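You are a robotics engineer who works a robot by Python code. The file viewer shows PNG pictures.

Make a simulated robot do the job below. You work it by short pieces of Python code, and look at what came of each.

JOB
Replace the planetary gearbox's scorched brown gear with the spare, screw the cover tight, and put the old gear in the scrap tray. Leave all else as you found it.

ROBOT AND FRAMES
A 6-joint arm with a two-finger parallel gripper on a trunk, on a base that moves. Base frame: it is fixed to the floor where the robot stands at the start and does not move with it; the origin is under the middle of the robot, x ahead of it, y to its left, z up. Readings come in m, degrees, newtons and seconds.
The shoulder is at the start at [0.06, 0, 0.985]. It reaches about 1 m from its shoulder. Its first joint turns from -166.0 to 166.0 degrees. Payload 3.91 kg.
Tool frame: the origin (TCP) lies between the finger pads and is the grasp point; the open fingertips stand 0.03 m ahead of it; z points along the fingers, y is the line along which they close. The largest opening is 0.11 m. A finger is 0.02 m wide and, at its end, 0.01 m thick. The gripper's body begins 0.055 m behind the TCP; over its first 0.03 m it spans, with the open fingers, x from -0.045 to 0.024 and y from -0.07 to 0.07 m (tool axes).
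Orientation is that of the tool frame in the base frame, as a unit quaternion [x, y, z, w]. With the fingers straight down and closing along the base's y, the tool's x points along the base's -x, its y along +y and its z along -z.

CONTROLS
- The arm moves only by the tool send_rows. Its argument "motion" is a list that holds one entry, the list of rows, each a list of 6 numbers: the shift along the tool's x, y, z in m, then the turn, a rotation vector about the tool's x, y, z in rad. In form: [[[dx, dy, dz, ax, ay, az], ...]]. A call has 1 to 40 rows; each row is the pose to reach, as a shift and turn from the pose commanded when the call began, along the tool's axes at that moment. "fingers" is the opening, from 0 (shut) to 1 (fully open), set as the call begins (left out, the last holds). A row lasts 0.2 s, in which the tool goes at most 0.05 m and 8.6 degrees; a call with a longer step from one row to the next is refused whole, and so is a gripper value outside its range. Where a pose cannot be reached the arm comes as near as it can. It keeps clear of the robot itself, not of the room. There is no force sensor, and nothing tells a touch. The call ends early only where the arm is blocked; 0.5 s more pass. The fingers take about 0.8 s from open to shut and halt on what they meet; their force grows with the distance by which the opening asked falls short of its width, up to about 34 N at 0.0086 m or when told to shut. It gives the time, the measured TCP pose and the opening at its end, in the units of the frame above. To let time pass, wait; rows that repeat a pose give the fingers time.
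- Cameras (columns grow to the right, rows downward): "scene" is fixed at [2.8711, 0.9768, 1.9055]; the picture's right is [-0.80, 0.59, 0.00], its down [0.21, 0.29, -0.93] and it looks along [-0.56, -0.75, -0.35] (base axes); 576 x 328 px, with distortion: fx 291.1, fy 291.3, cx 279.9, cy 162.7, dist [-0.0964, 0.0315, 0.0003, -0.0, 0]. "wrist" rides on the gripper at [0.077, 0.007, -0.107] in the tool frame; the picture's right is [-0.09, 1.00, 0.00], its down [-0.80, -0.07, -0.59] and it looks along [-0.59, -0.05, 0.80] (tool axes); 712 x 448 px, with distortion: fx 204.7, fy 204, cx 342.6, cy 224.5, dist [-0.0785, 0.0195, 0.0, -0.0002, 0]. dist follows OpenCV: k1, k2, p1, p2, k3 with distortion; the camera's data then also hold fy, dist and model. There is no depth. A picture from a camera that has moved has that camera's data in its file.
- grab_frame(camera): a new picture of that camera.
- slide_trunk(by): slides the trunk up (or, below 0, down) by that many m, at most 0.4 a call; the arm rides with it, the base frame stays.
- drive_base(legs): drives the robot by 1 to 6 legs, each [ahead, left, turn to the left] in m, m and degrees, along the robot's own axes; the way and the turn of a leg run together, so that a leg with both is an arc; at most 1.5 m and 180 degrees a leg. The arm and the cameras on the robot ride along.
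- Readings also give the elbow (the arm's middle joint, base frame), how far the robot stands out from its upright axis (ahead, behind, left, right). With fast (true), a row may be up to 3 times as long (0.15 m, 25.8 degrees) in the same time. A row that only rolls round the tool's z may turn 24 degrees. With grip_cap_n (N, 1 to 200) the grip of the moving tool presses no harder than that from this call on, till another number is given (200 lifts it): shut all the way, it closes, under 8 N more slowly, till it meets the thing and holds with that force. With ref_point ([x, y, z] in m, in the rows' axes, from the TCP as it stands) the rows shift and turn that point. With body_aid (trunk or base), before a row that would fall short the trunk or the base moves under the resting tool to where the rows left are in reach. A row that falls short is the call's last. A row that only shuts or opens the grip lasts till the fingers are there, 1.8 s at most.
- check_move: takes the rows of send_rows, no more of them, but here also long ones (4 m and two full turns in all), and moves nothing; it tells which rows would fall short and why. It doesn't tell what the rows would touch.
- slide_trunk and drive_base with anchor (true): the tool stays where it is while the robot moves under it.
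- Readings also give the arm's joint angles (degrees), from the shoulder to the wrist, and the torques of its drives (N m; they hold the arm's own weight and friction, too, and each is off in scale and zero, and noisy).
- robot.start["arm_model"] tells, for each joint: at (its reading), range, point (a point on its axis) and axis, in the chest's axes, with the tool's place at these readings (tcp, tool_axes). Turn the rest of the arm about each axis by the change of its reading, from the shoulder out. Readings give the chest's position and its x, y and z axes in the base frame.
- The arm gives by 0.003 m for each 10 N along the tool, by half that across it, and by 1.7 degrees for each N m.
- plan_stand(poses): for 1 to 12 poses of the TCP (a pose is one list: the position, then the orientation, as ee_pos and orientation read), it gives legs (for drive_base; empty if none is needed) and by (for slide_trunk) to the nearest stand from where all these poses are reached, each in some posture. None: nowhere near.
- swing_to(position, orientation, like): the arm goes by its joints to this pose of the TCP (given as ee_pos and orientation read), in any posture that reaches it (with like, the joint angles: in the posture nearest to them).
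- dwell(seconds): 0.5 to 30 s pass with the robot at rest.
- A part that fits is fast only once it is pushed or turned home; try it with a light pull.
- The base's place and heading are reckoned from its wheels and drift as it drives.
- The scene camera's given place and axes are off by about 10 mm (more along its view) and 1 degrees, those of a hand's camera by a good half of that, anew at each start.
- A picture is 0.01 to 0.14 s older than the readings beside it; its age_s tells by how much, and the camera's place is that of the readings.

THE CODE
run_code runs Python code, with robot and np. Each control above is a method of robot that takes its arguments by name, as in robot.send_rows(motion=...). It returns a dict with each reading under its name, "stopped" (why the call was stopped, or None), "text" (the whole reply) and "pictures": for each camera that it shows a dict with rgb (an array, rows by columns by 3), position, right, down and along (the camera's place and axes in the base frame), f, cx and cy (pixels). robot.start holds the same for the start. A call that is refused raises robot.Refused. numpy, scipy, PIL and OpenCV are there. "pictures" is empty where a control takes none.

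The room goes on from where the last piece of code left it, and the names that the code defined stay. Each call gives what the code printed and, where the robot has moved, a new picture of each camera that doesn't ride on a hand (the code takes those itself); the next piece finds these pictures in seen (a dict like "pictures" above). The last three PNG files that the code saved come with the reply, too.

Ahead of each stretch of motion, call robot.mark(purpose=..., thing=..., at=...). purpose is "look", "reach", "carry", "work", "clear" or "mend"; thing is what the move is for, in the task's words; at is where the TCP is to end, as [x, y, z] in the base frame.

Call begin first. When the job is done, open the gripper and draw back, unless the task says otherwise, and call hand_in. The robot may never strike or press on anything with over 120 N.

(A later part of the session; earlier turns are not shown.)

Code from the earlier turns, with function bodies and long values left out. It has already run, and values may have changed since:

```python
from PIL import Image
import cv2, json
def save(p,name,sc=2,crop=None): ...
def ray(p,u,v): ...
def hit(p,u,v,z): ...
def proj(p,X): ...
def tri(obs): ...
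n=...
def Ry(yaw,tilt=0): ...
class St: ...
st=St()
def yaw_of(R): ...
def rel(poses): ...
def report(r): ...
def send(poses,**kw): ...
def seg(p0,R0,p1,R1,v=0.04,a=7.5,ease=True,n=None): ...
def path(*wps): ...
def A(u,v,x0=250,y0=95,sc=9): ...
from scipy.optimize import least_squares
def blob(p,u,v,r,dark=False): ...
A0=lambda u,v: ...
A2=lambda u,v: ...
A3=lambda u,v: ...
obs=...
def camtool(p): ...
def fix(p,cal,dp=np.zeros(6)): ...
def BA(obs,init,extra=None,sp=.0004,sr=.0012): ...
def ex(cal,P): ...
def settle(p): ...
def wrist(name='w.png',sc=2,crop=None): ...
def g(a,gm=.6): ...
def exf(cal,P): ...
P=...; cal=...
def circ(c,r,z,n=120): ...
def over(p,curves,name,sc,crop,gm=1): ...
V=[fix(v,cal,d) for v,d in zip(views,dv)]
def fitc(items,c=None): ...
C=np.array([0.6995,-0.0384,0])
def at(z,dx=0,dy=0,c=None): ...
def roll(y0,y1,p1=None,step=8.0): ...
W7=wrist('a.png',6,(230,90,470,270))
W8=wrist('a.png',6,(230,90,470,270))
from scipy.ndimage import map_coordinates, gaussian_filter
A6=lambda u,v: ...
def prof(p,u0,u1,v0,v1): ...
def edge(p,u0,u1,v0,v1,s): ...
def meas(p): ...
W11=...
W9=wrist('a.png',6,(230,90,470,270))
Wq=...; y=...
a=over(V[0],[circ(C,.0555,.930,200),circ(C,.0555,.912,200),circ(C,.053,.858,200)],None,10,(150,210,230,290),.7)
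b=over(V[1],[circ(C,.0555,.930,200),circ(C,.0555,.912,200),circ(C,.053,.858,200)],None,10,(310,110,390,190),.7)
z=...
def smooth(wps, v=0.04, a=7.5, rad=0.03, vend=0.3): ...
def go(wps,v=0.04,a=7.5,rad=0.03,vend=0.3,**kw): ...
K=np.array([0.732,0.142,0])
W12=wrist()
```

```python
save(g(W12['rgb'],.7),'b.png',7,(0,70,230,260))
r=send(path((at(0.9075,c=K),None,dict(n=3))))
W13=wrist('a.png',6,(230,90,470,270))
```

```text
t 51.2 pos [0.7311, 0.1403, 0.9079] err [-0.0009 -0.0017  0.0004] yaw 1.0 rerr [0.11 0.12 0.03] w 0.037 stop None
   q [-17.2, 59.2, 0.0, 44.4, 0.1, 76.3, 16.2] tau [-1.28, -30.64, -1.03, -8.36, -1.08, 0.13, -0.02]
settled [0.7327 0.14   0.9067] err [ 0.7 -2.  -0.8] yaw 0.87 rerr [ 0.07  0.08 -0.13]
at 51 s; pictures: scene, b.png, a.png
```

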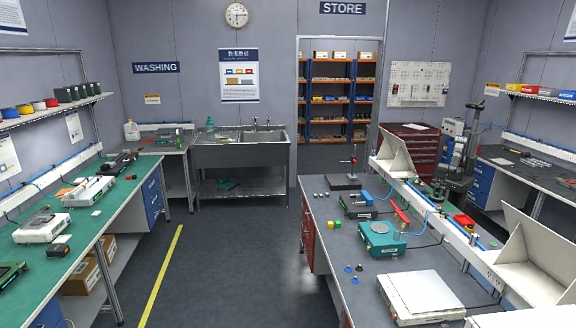

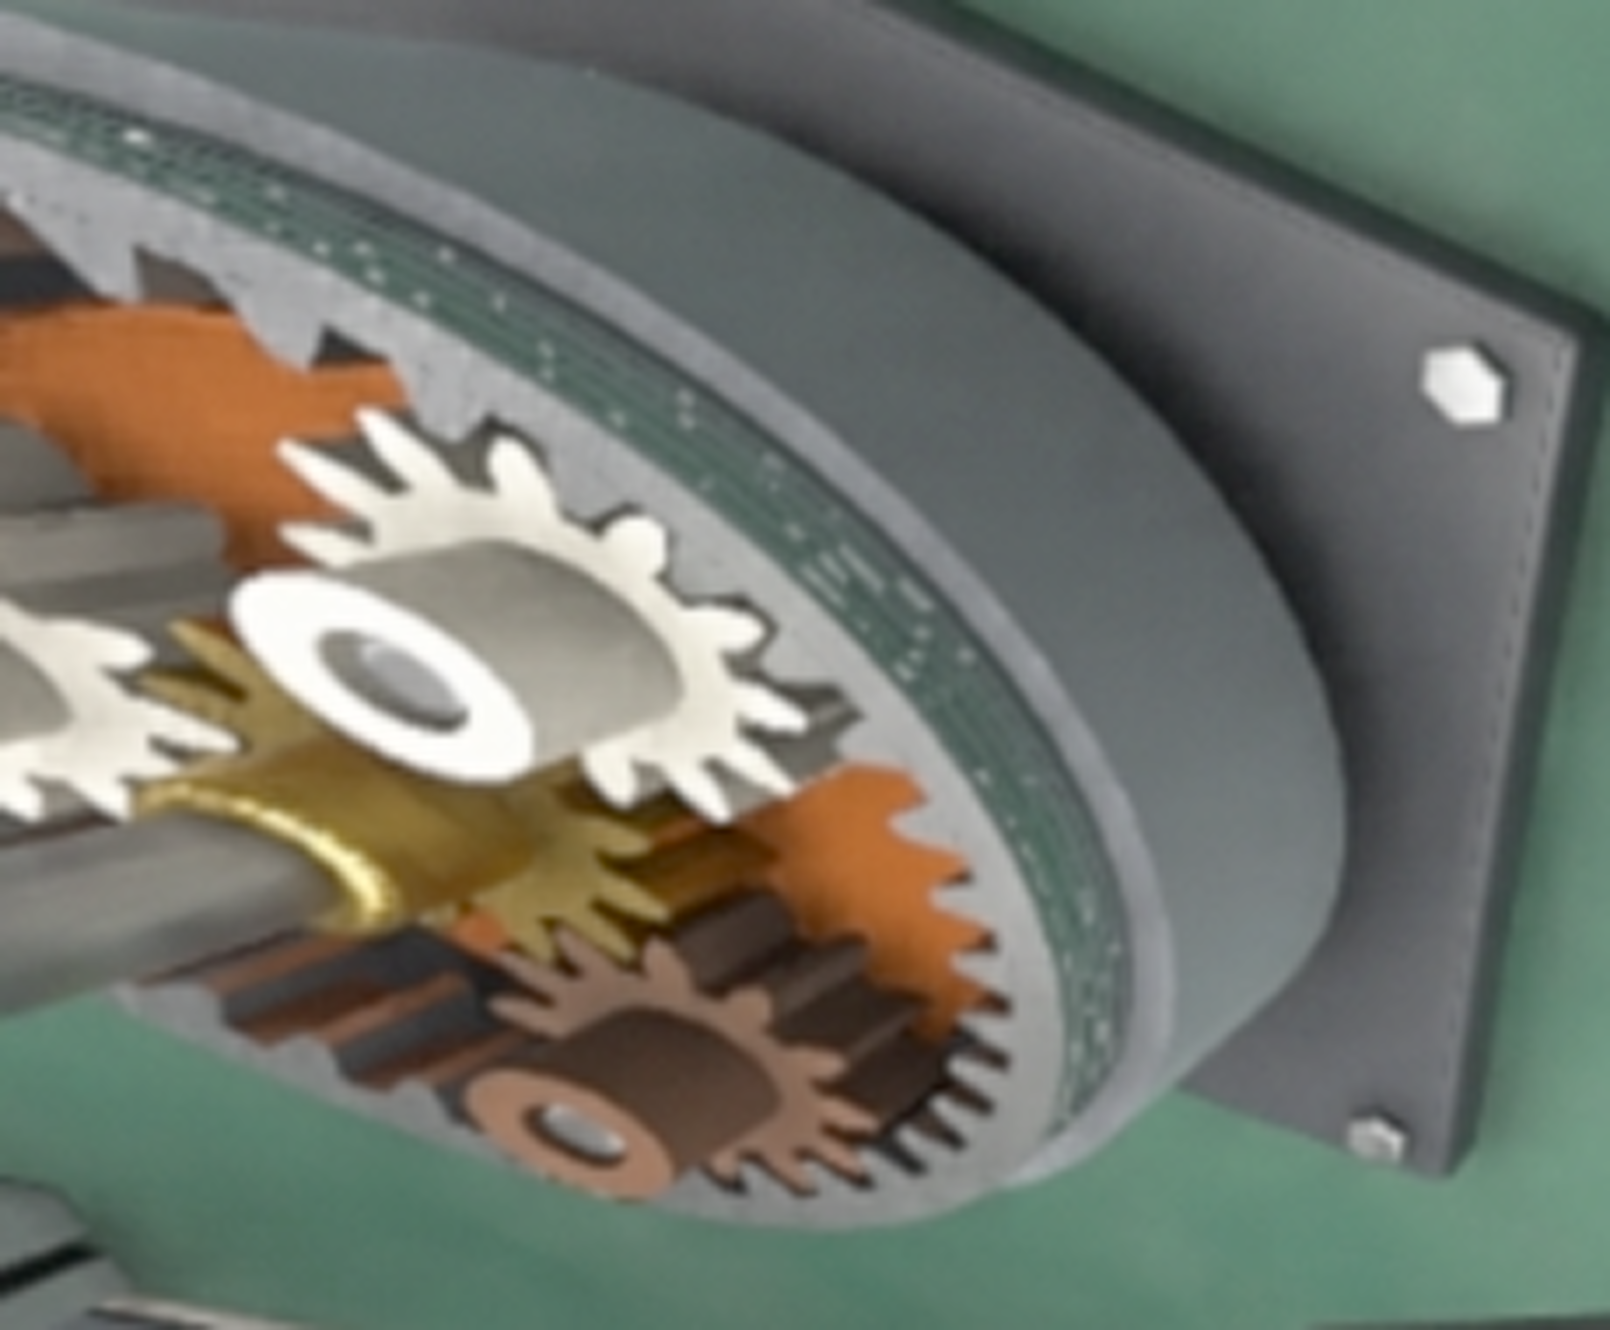

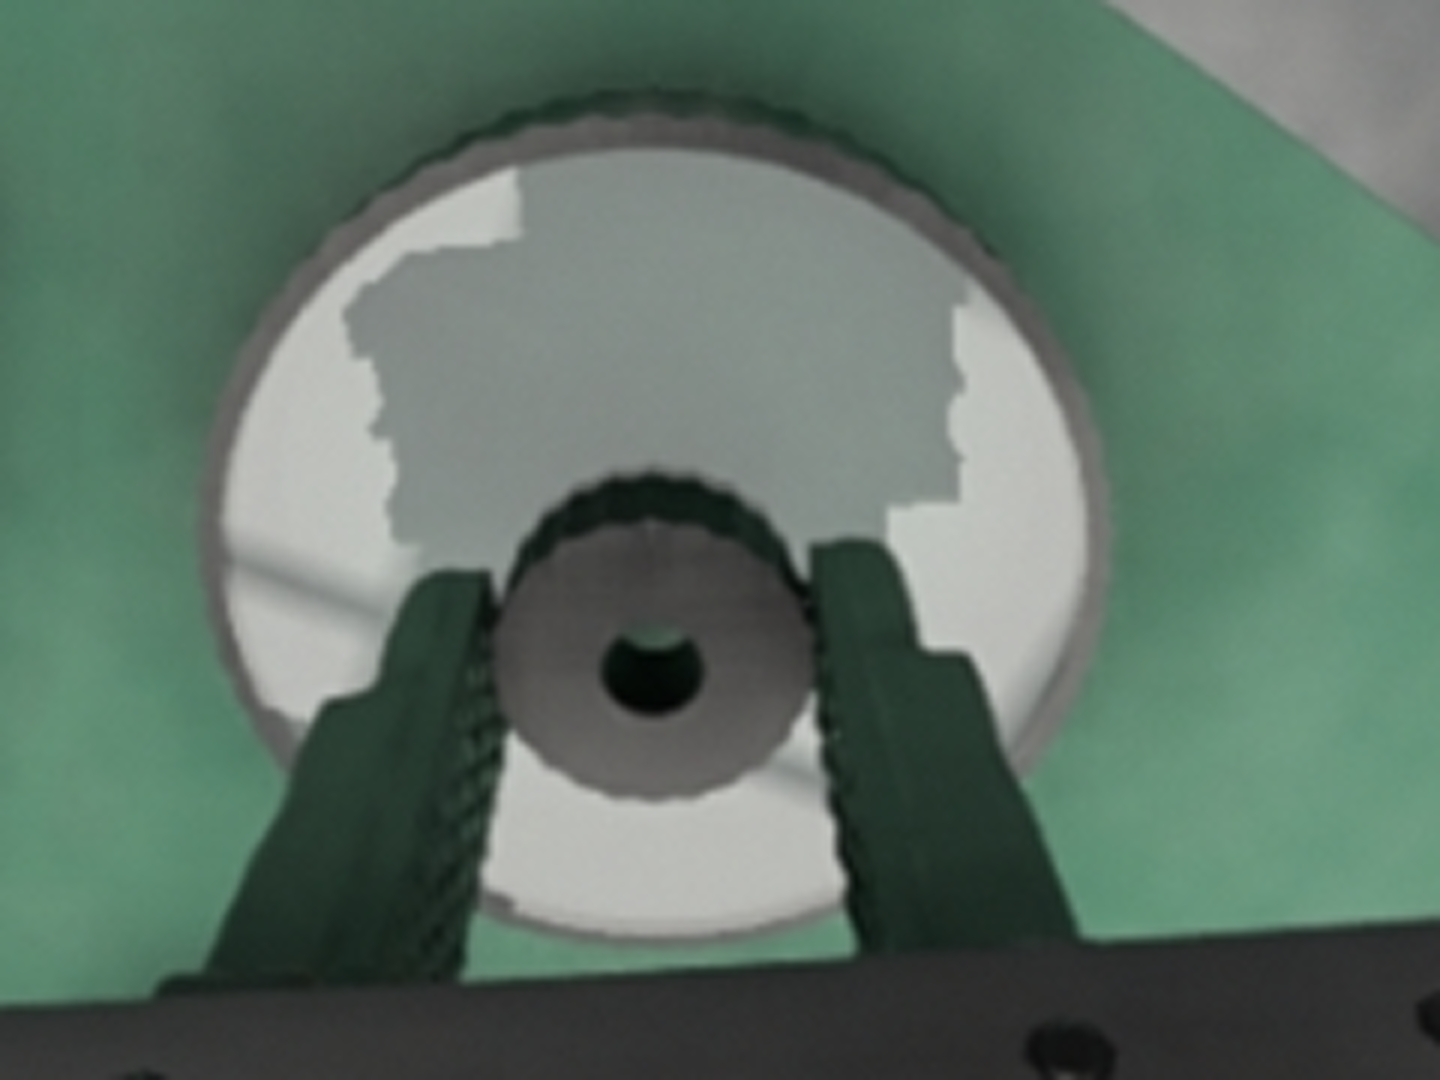

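```python
A12=lambda u,v:A(u,v,0,70,7)
def resect(p,pairs,sp=.0008,sr=.002):
    def f(x): 
        q=fix(p,cal,x); return np.r_[np.concatenate([(proj(q,X)[0]-uv)/.3 for X,uv in pairs]),x[:3]/sp,x[3:]/sr]
    s=least_squares(f,np.zeros(6),x_scale=1e-3); print('resect',(s.x*1e3).round(1),(s.fun[:-6]*.3).round(1)); q=fix(p,cal,s.x); q['tcp']=p['ee']+s.x[:3]; return q
V12=resect(W12,[(P['B2'],A12(1462,386)),(P['B4'],A12(1373,1138))])
def onaxis(p,uv,c):
    o,dd=ray(p,*uv); t=((np.array(c)-o)[:2]@dd[:2])/(dd[:2]@dd[:2]); return (o+t*dd).round(4)
print('hub top P1',onaxis(V12,A12(388,682),P['P1']),'P3',onaxis(V12,A12(573,1134),P['P3']))
print('gear top P1',onaxis(V12,A12(545,615),P['P1']))
print('plate top corner',onaxis(V12,A12(1578,338),[.6772,.0563,0]),'bottom',onaxis(V12,(461/2,234/2),[.6772,.0563,0]))
cs=[circ(P['P1'],.0085,.9245,50),circ(P['P1'],.0085,.9125,50),circ(P['P1'],.0175,.9125,80),circ(C,.0505,.9125,250),circ(C,.0545,.903,250),circ(P['P3'],.0085,.9245,50)]
over(V12,cs,'a.png',7,(0,70,240,260),.7)
for z in (.84,.845,.85): print(z,[round(hit(p,*uv,z)@n,4) for p,uv in ((V12,(540,189)),(V12,(275,0)),(V[2],(240,75)))],[round(hit(p,*uv,z)@n,4) for p,uv in ((V12,(100,274)),(V[2],(550,108.5)))])
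```

```text
resect [-1.6  0.6  0.3 -0.2  0.3  0. ] [-0.1 -0.3  0.1  0.3]
hub top P1 [ 0.6854 -0.0119  0.9254] P3 [ 0.7296 -0.0391  0.925 ]
gear top P1 [ 0.6837 -0.0121  0.9133]
plate top corner [0.6772 0.0563 0.8565] bottom [0.6779 0.0564 0.8477]
0.84 [np.float64(0.4675), np.float64(0.4649), np.float64(0.465)] [np.float64(0.8642), np.float64(0.8537)]
0.845 [np.float64(0.4679), np.float64(0.4655), np.float64(0.4671)] [np.float64(0.8541), np.float64(0.8492)]
0.85 [np.float64(0.4684), np.float64(0.466), np.float64(0.4691)] [np.float64(0.844), np.float64(0.8447)]
at 51 s; pictures: a.png
```

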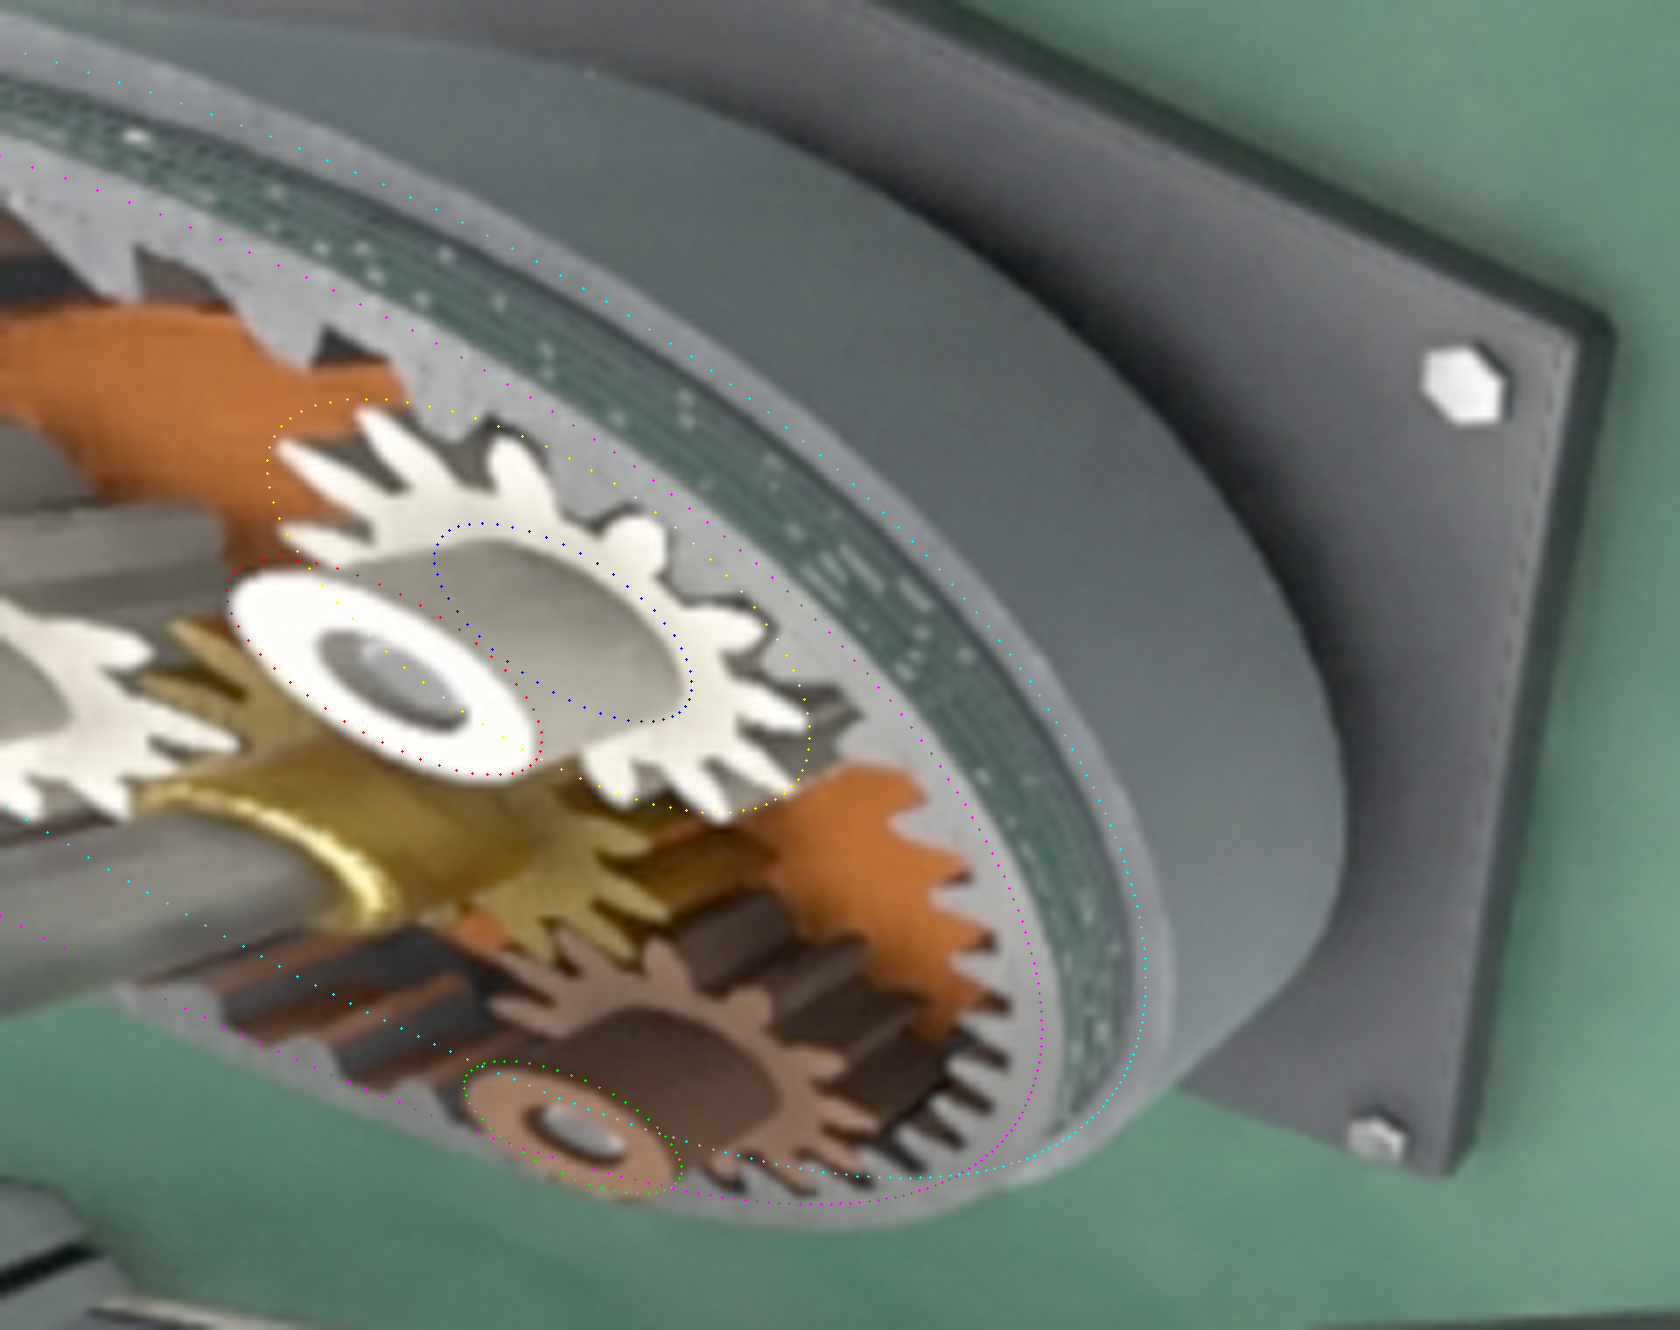

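```python
r=send([(at(0.9040,c=K),st.R)])
W14=wrist(None)
for p in (W12,W13,W14): print(blob(p,209,124.5,9) if p is W12 else blob(p,190,130,14), edge(p,334,342,219,228,1))
save(np.hstack([W13['rgb'][90:270,150:330],W14['rgb'][90:270,150:330]]),'a.png',4)
```

```text
t 51.6 pos [0.7314, 0.1403, 0.9075] err [-0.0006 -0.0017  0.0035] yaw 1.0 rerr [-0.    0.11  0.03] w 0.037 stop None
   q [-17.2, 59.4, 0.0, 44.3, 0.0, 76.4, 16.2] tau [-0.55, -26.13, -1.09, -6.01, -0.84, 0.3, 0.08]
settled [0.7321 0.1399 0.9054] err [ 0.1 -2.1  1.4] yaw 0.80 rerr [-0.03  0.07 -0.2 ]
(np.float64(208.57819057717435), np.float64(124.77105997939286)) 222.91963041150822
(np.float64(197.06347775333606), np.float64(129.40361304818137)) 222.91105228908376
(np.float64(196.69976654610545), np.float64(129.14820036246135)) 222.9266559073633
at 52 s; pictures: scene, a.png
```

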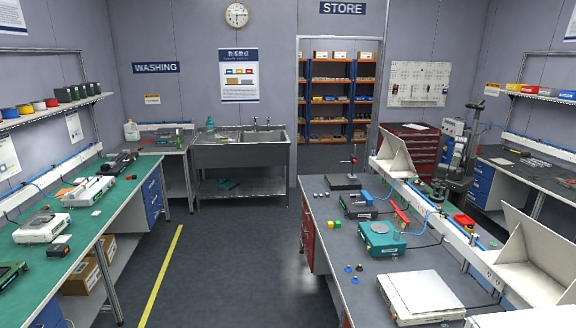

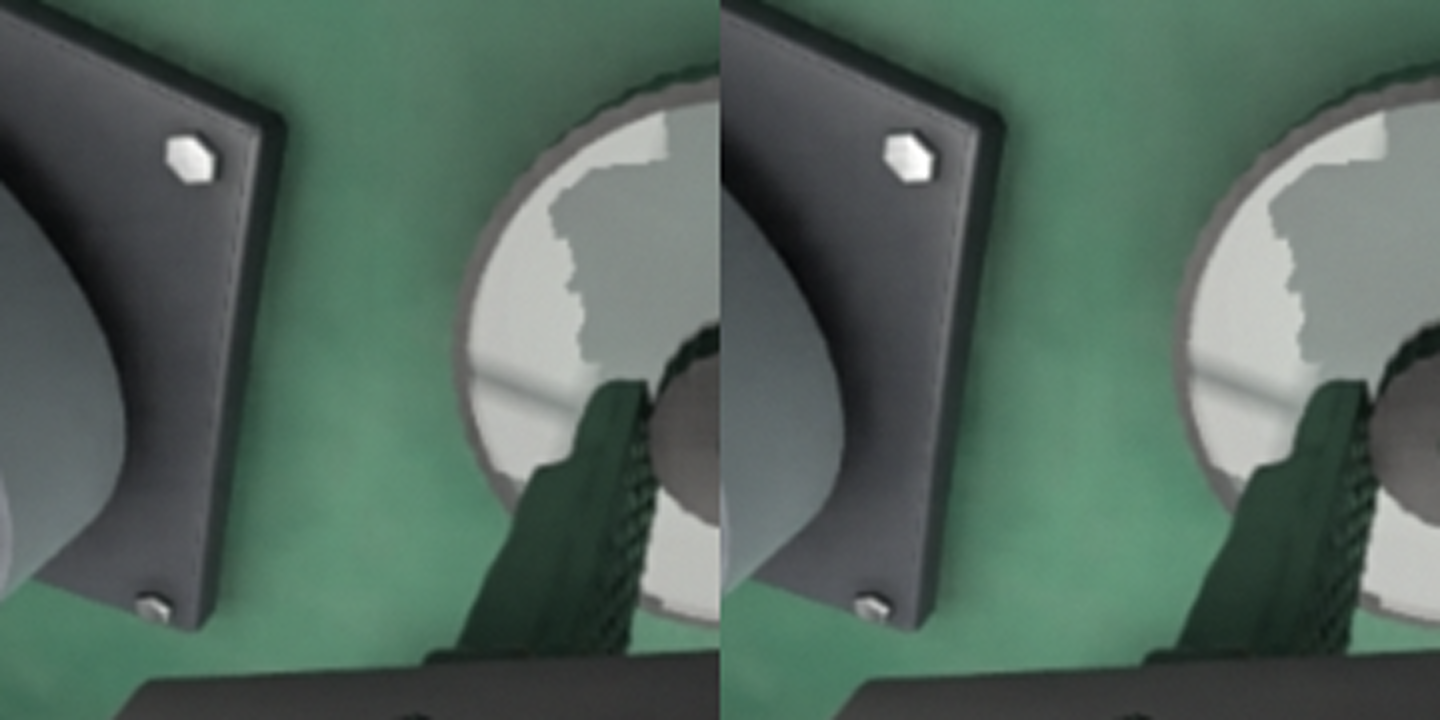

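```python
Kc=np.array([0.7319,0.1401,0.9068])
robot.mark(purpose='clear',thing='gearbox cover',at=[0.732,0.142,0.95])
r=send([(at(0.906,c=K),st.R)],fingers=0.52)
Wk=wrist(None)
P3=P['P3'].copy()
robot.mark(purpose='reach',thing='scorched brown gear',at=[0.7295,-0.0391,0.945])
r=go([(at(1.005,c=K),1),(at(1.005,c=P3),25),(at(0.985,c=P3),25)],v=0.035,rad=[0.05,0.015])
W15=wrist('a.png',8,(250,70,430,230))
```

```text
t 52.2 pos [0.7334, 0.1402, 0.9068] err [ 0.0014 -0.0018  0.0008] yaw 1.0 rerr [-0.    0.11  0.03] w 0.057 stop None
   q [-17.3, 59.4, 0.0, 44.3, 0.0, 76.4, 16.3] tau [-1.14, -28.86, -1.23, -6.94, -0.9, 0.15, 0.01]
settled [0.7317 0.14   0.9051] err [-0.3 -2.  -0.9] yaw 0.79 rerr [-0.04  0.11 -0.21]
10 rows
t 54.7 pos [0.73, -0.0404, 0.9841] err [ 0.0005 -0.0013 -0.0009] yaw 24.8 rerr [ 0.16 -0.2  -0.18] w 0.057 stop None
   q [-2.1, 52.9, 0.0, 44.0, 0.1, 82.8, -22.7] tau [-0.98, -28.11, -1.47, -8.21, -1.16, 0.1, 0.05]
settled [ 0.7293 -0.0403  0.984 ] err [-0.2 -1.1 -1. ] yaw 24.70 rerr [ 0.11 -0.19 -0.3 ]
at 55 s; pictures: scene, a.png
```

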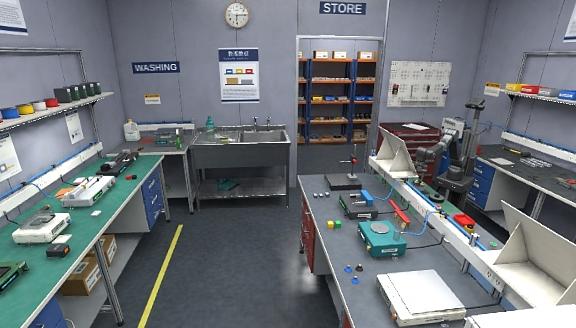

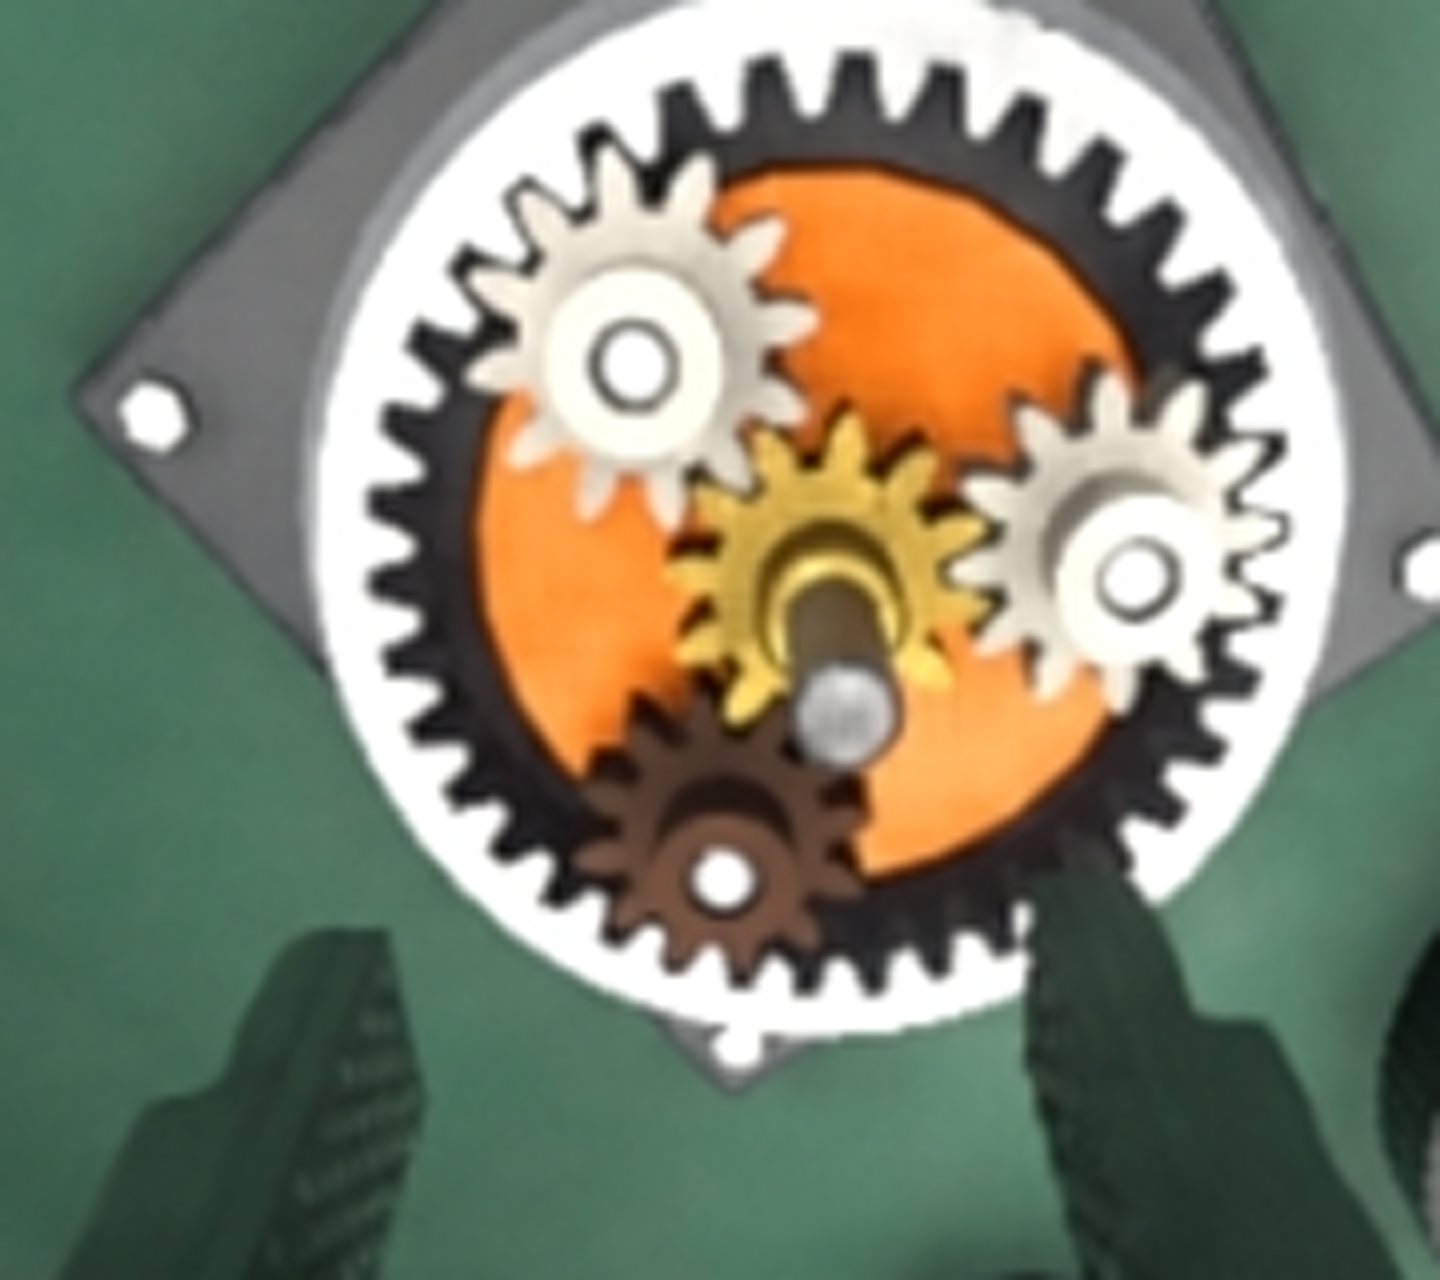

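```python
A15=lambda u,v:A(u,v,250,70,8)
o15=[('B3',W15,blob(W15,*A15(153,416),6.5)),('P2',W15,blob(W15,*A15(634,366),5)),('P1',W15,blob(W15,*A15(1138,578),4.5)),('P3',W15,blob(W15,*A15(723,878),6)),('C',W15,blob(W15,*A15(845,716),7.5))]
uvB1=proj(fix(W15,cal),P['B1'])[0]; uvB2=proj(fix(W15,cal),P['B2'])[0]
o15+=[('B1',W15,blob(W15,*uvB1,8)),('B2',W15,blob(W15,*uvB2,7))]
o12=[('B2',W12,A12(1462,386)),('B4',W12,A12(1373,1138))]
obs2=obs+o15+o12
cal,P,views,dv=BA(obs2,P,exf,sp=.0007,sr=.0015)
V=[fix(v,cal,d) for v,d in zip(views,dv)]; V15=V[4]
def rect(p,c,z,half=.06,res=.0001,gm=1):
    m=int(half/res); ii,jj=np.mgrid[-m:m+1,-m:m+1]
    X=np.stack([c[0]+jj*res,c[1]-ii*res,np.full(ii.shape,z)],-1).reshape(-1,3)-p['position']
    cx_,cy_,cz_=X@p['right'],X@p['down'],X@p['along']; x=cx_/cz_;y=cy_/cz_; r2=x*x+y*y; k=p['dist']; f=1+k[0]*r2+k[1]*r2*r2
    u=p['f']*(x*f+2*k[2]*x*y+k[3]*(r2+2*x*x))+p['cx']; v=p['fy']*(y*f+k[2]*(r2+2*y*y)+2*k[3]*x*y)+p['cy']
    return cv2.remap(g(p['rgb'],gm),u.reshape(ii.shape).astype(np.float32),v.reshape(ii.shape).astype(np.float32),cv2.INTER_CUBIC)
def polar(p,c,z,r,ang):
    X=np.stack([c[0]+r*np.cos(ang),c[1]+r*np.sin(ang),np.full(len(ang),z)],1); uv=proj(p,X)
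    return np.stack([map_coordinates(p['rgb'][...,k].astype(float),[uv[:,1],uv[:,0]],order=1) for k in range(3)],1)
def phase(p,c,z,r,N,a0=0,a1=360,w=(1/3,1/3,1/3)):
    ang=np.radians(np.arange(a0,a1,.5)); f=polar(p,c,z,r,ang)@np.array(w); f=f-f.mean()
    s=(f*np.exp(1j*N*ang)).mean(); return round(np.degrees(np.angle(s))/N%(360/N),1),round(abs(s),1)
im=rect(V15,P['C'],.913,gm=.7)
def mark_(im,c,X,col=(255,0,0),res=.0001):
    m=im.shape[0]//2
    for x in np.atleast_2d(X): cv2.circle(im,(int(round(m+(x[0]-c[0])/res)),int(round(m-(x[1]-c[1])/res))),2,col,-1)
for k in ('P1','P2','P3','C'): mark_(im,P['C'],circ(P[k],.0175,0,60)); mark_(im,P['C'],P[k])
Image.fromarray(im).save('a.png')
print('ring teeth',phase(V15,P['C'],.913,.046,36),[phase(V15,P['C'],.913,.046,36,a,a+60) for a in range(0,360,60)])
print('sun',phase(V15,P['C'],.913,.0155,12,140,260,(1,0,-1)),'P1',phase(V15,P['P1'],.913,.0155,12,190,280,(0,0,1)),'P2',phase(V15,P['P2'],.913,.0155,12,-60,30,(0,0,1)))
for k in ('P1','P2','P3'): print(k,np.degrees(np.arctan2(*(P[k]-P['C'])[1::-1])),np.linalg.norm((P[k]-P['C'])[:2]))
for p in (W7,W8,W11,W9): 
    q=fix(p,cal); uv=proj(q,P['S'])[0]; uv=blob(p,*uv,4.5,True); uv=blob(p,*uv,4,True); s_=hit(q,*uv,P['S'][2]); print('spare',s_.round(4),[phase(q,s_,z,.0155,12) for z in (.858,.860,.862)])
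print('spare',[phase(q,P['S'],.860,.0155,12) for q in V[:4]])
```

```text
cal mm [-5.38  1.85  1.32] deg [-0.   -0.1  -0.08] sd [0.59 0.37 0.59] [0.08 0.16 0.15]
res px [-0.1  0.2  0.1 -0.   0.  -0.1  0.1 -0.1 -0.1 -0.  -0.1 -0.2  0.2  0.1
 -0.1  0.   0.  -0.1 -0.2  0.1  0.   0.   0.1  0.1 -0.   0.  -0.2  0.2
  0.2 -0.3  0.1 -0.  -0.  -0.   0.1 -0.  -0.1 -0.  -0.1  0.  -0.1  0.
  0.2 -0.3  0.  -0.1  0.   0.3  0.1  0.3 -0.  -0.1  0.  -0.2  0.2 -0.
  0.1  0.1 -0.1  0.1 -0.   0.  -0.1  0.  -0.1 -0.2  0.1  0.1]
dv [[ 0.4 -0.   0.3 -0.4 -0.6  0.6]
 [-0.1  0.4  0.3  0.5 -0.  -0.3]
 [ 0.6 -0.1 -0.3 -0.1 -0.2  0.3]
 [ 0.3 -0.1 -1.5 -0.  -0.3 -0.3]
 [-0.7 -0.2  0.1 -0.2  0.2 -0.3]
 [-0.8  0.   0.2 -0.1  0.1  0.2]]
B1 [ 0.6174 -0.0581  0.8624] [0.6 0.5 1.1]
B2 [0.6805 0.0442 0.8624] [0.5 0.4 1.1]
B3 [ 0.7197 -0.1211  0.8624] [0.6 0.6 1.1]
B4 [ 0.7826 -0.0188  0.8624] [0.6 0.5 1.1]
C [ 0.7    -0.0384  0.9519] [0.5 0.4 0.9]
P1 [ 0.6857 -0.0121  0.9236] [0.5 0.4 1. ]
P2 [ 0.6843 -0.064   0.9237] [0.5 0.5 1. ]
P3 [ 0.73   -0.0392  0.9234] [0.5 0.4 1. ]
S [ 0.6039 -0.1228  0.871 ] [0.7 0.7 1.3]
ring teeth (np.float64(3.4), np.float64(51.5)) [(np.float64(3.2), np.float64(48.2)), (np.float64(3.3), np.float64(37.9)), (np.float64(3.1), np.float64(57.4)), (np.float64(3.4), np.float64(50.8)), (np.float64(3.6), np.float64(57.7)), (np.float64(3.6), np.float64(59.0))]
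sun (np.float64(11.9), np.float64(13.1)) P1 (np.float64(28.7), np.float64(44.0)) P2 (np.float64(28.0), np.float64(38.2))
P1 118.52919994946248 0.0300157869325193
P2 -121.54188697474072 0.0299622772830258
P3 -1.5393710779457148 0.030029435266073837
spare [ 0.6035 -0.123   0.871 ] [(np.float64(28.8), np.float64(23.2)), (np.float64(28.8), np.float64(26.2)), (np.float64(28.1), np.float64(5.2))]
spare [ 0.6032 -0.123   0.871 ] [(np.float64(28.7), np.float64(21.5)), (np.float64(29.0), np.float64(22.1)), (np.float64(1.0), np.float64(4.8))]
spare [ 0.6044 -0.1224  0.871 ] [(np.float64(28.7), np.float64(19.7)), (np.float64(28.9), np.float64(21.5)), (np.float64(29.8), np.float64(5.1))]
spare [ 0.6034 -0.1226  0.871 ] [(np.float64(29.4), np.float64(18.1)), (np.float64(28.8), np.float64(18.4)), (np.float64(26.8), np.float64(3.8))]
spare [(np.float64(29.2), np.float64(6.9)), (np.float64(28.3), np.float64(28.4)), (np.float64(29.1), np.float64(19.2)), (np.float64(27.2), np.float64(14.3))]
at 55 s; pictures: a.png
```

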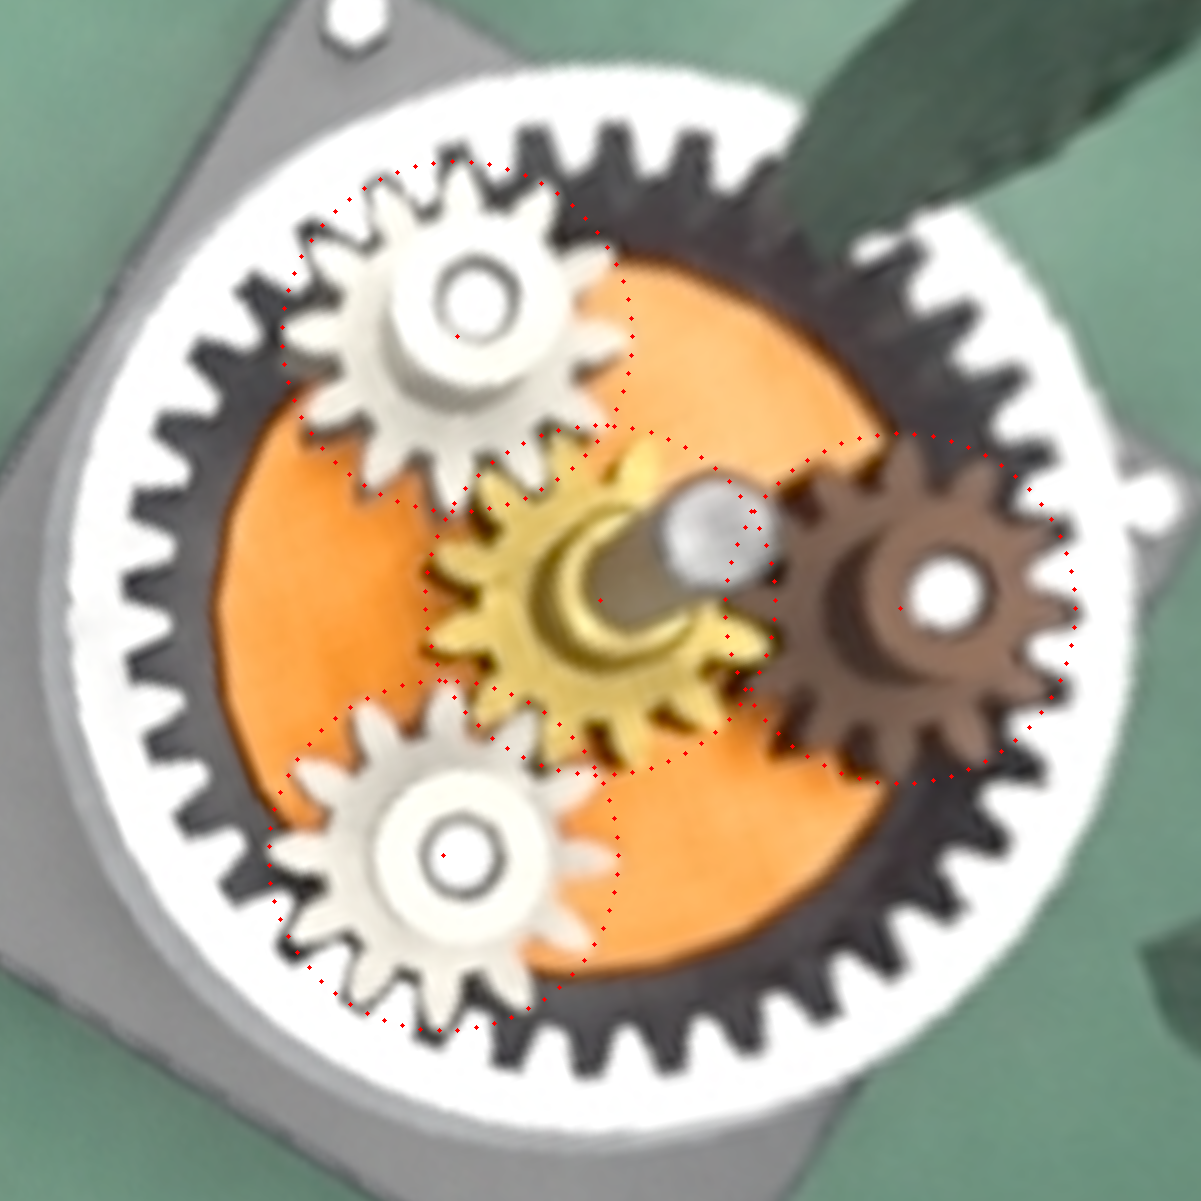

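```python
P3=P['P3'].copy(); C=P['C']*[1,1,0]
r=go([(at(0.9462,0,.0010,c=P3),25)],v=0.014,fingers=0.27)
W16=wrist('a.png',8,(250,90,430,250))
```

```text
5 rows
t 56.6 pos [0.7309, -0.04, 0.9464] err [ 0.0009 -0.0018  0.0002] yaw 25.2 rerr [ 0.05 -0.22  0.18] w 0.03 stop None
   q [-2.2, 55.0, 0.0, 46.3, 0.1, 78.4, -23.0] tau [-1.7, -27.25, -1.14, -7.51, -0.69, -0.06, 0.1]
settled [ 0.7299 -0.0407  0.9458] err [-0.1 -2.4 -0.4] yaw 24.98 rerr [ 0.01 -0.22 -0.02]
at 57 s; pictures: scene, a.png
```

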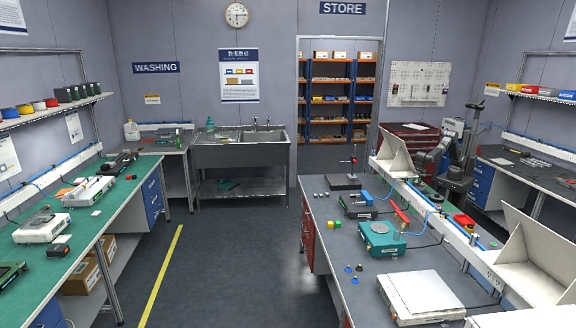

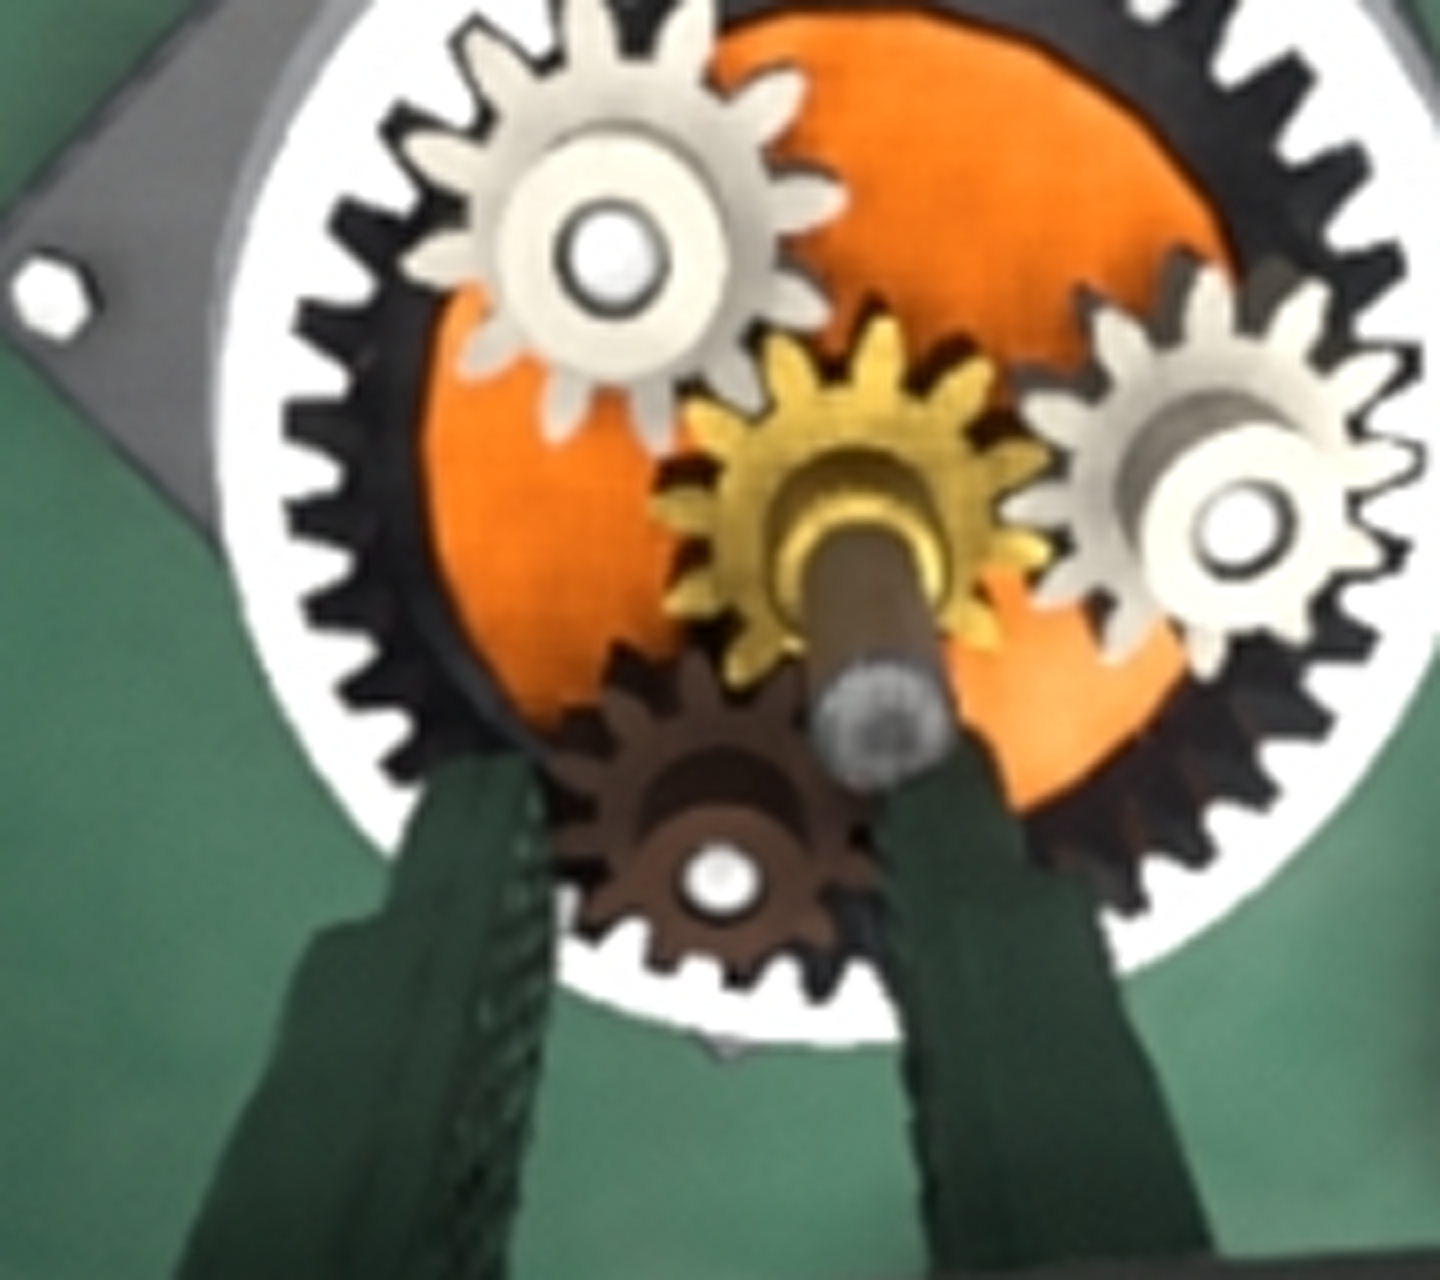

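```python
RAD=dict(B1=9,B2=8,B3=8,B4=7,P1=5.5,P2=6.5,P3=6.5,C=10)
def locate(p,keys,sr=.002,show=False):
    q=fix(p,cal); pairs=[]
    for k in keys:
        uv=proj(q,P[k])[0]; dist=np.dot(P[k]-q['position'],q['along']); rr={'B':.0058,'P':.0040,'C':.0062}[k[0]]*204/dist
        uv=blob(p,*uv,rr); uv=blob(p,*uv,rr); pairs.append((P[k],uv))
    q=resect(p,pairs,sp=.0015,sr=sr); print('tcp',q['tcp'].round(4),'rel P3 mm',((q['tcp']-P['P3'])*1e3).round(2),'cmd-true',((st.p-q['tcp'])*1e3).round(2)); return q
V16=locate(W16,['B1','B2','B3','P1','P2','P3'])
```

```text
resect [ 0.4  1.   0.9 -2.   0.4  0.5] [-0.6  0.1 -0.4 -0.4  0.2 -0.2  1.4  1.1 -0.5 -0.1 -0.2 -0.8]
tcp [ 0.7304 -0.0397  0.9467] rel P3 mm [ 0.34 -0.44 23.33] cmd-true [-0.34  1.44 -0.51]
at 57 s; pictures: none, as the robot has not moved
```

```python
r=send([(st.p,st.R)],fingers=0.0)
W17=wrist('a.png',8,(250,90,430,250))
robot.mark(purpose='work',thing='scorched brown gear',at=[0.730,-0.039,0.975])
r=go([(at(0.976,0,.0007,c=P3),25)],v=0.008,vend=.5)
W18=wrist('b.png',8,(250,70,430,250))
```

```text
t 57.4 pos [0.7307, -0.0394, 0.9464] err [ 0.0007 -0.0012  0.0002] yaw 25.2 rerr [-0.22 -0.05  0.18] w 0.0147 stop None
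   q [-2.3, 55.1, 0.0, 46.2, -0.1, 78.5, -22.9] tau [-0.32, -25.69, -1.41, -7.91, -0.65, 0.08, -0.09]
settled [ 0.7309 -0.0394  0.946 ] err [ 0.8 -1.2 -0.2] yaw 25.11 rerr [-0.16 -0.16  0.11]
5 rows
t 58.9 pos [0.7307, -0.0405, 0.9767] err [ 0.0007 -0.002   0.0007] yaw 25.1 rerr [0.   0.   0.07] w 0.0146 stop None
   q [-2.1, 53.5, 0.0, 44.2, 0.0, 82.1, -23.1] tau [-1.07, -28.04, -1.25, -7.86, -1.07, 0.31, 0.05]
settled [ 0.7313 -0.0399  0.976 ] err [ 1.2 -1.4  0. ] yaw 25.03 rerr [-0.03 -0.2   0.03]
at 59 s; pictures: scene, a.png, b.png
```

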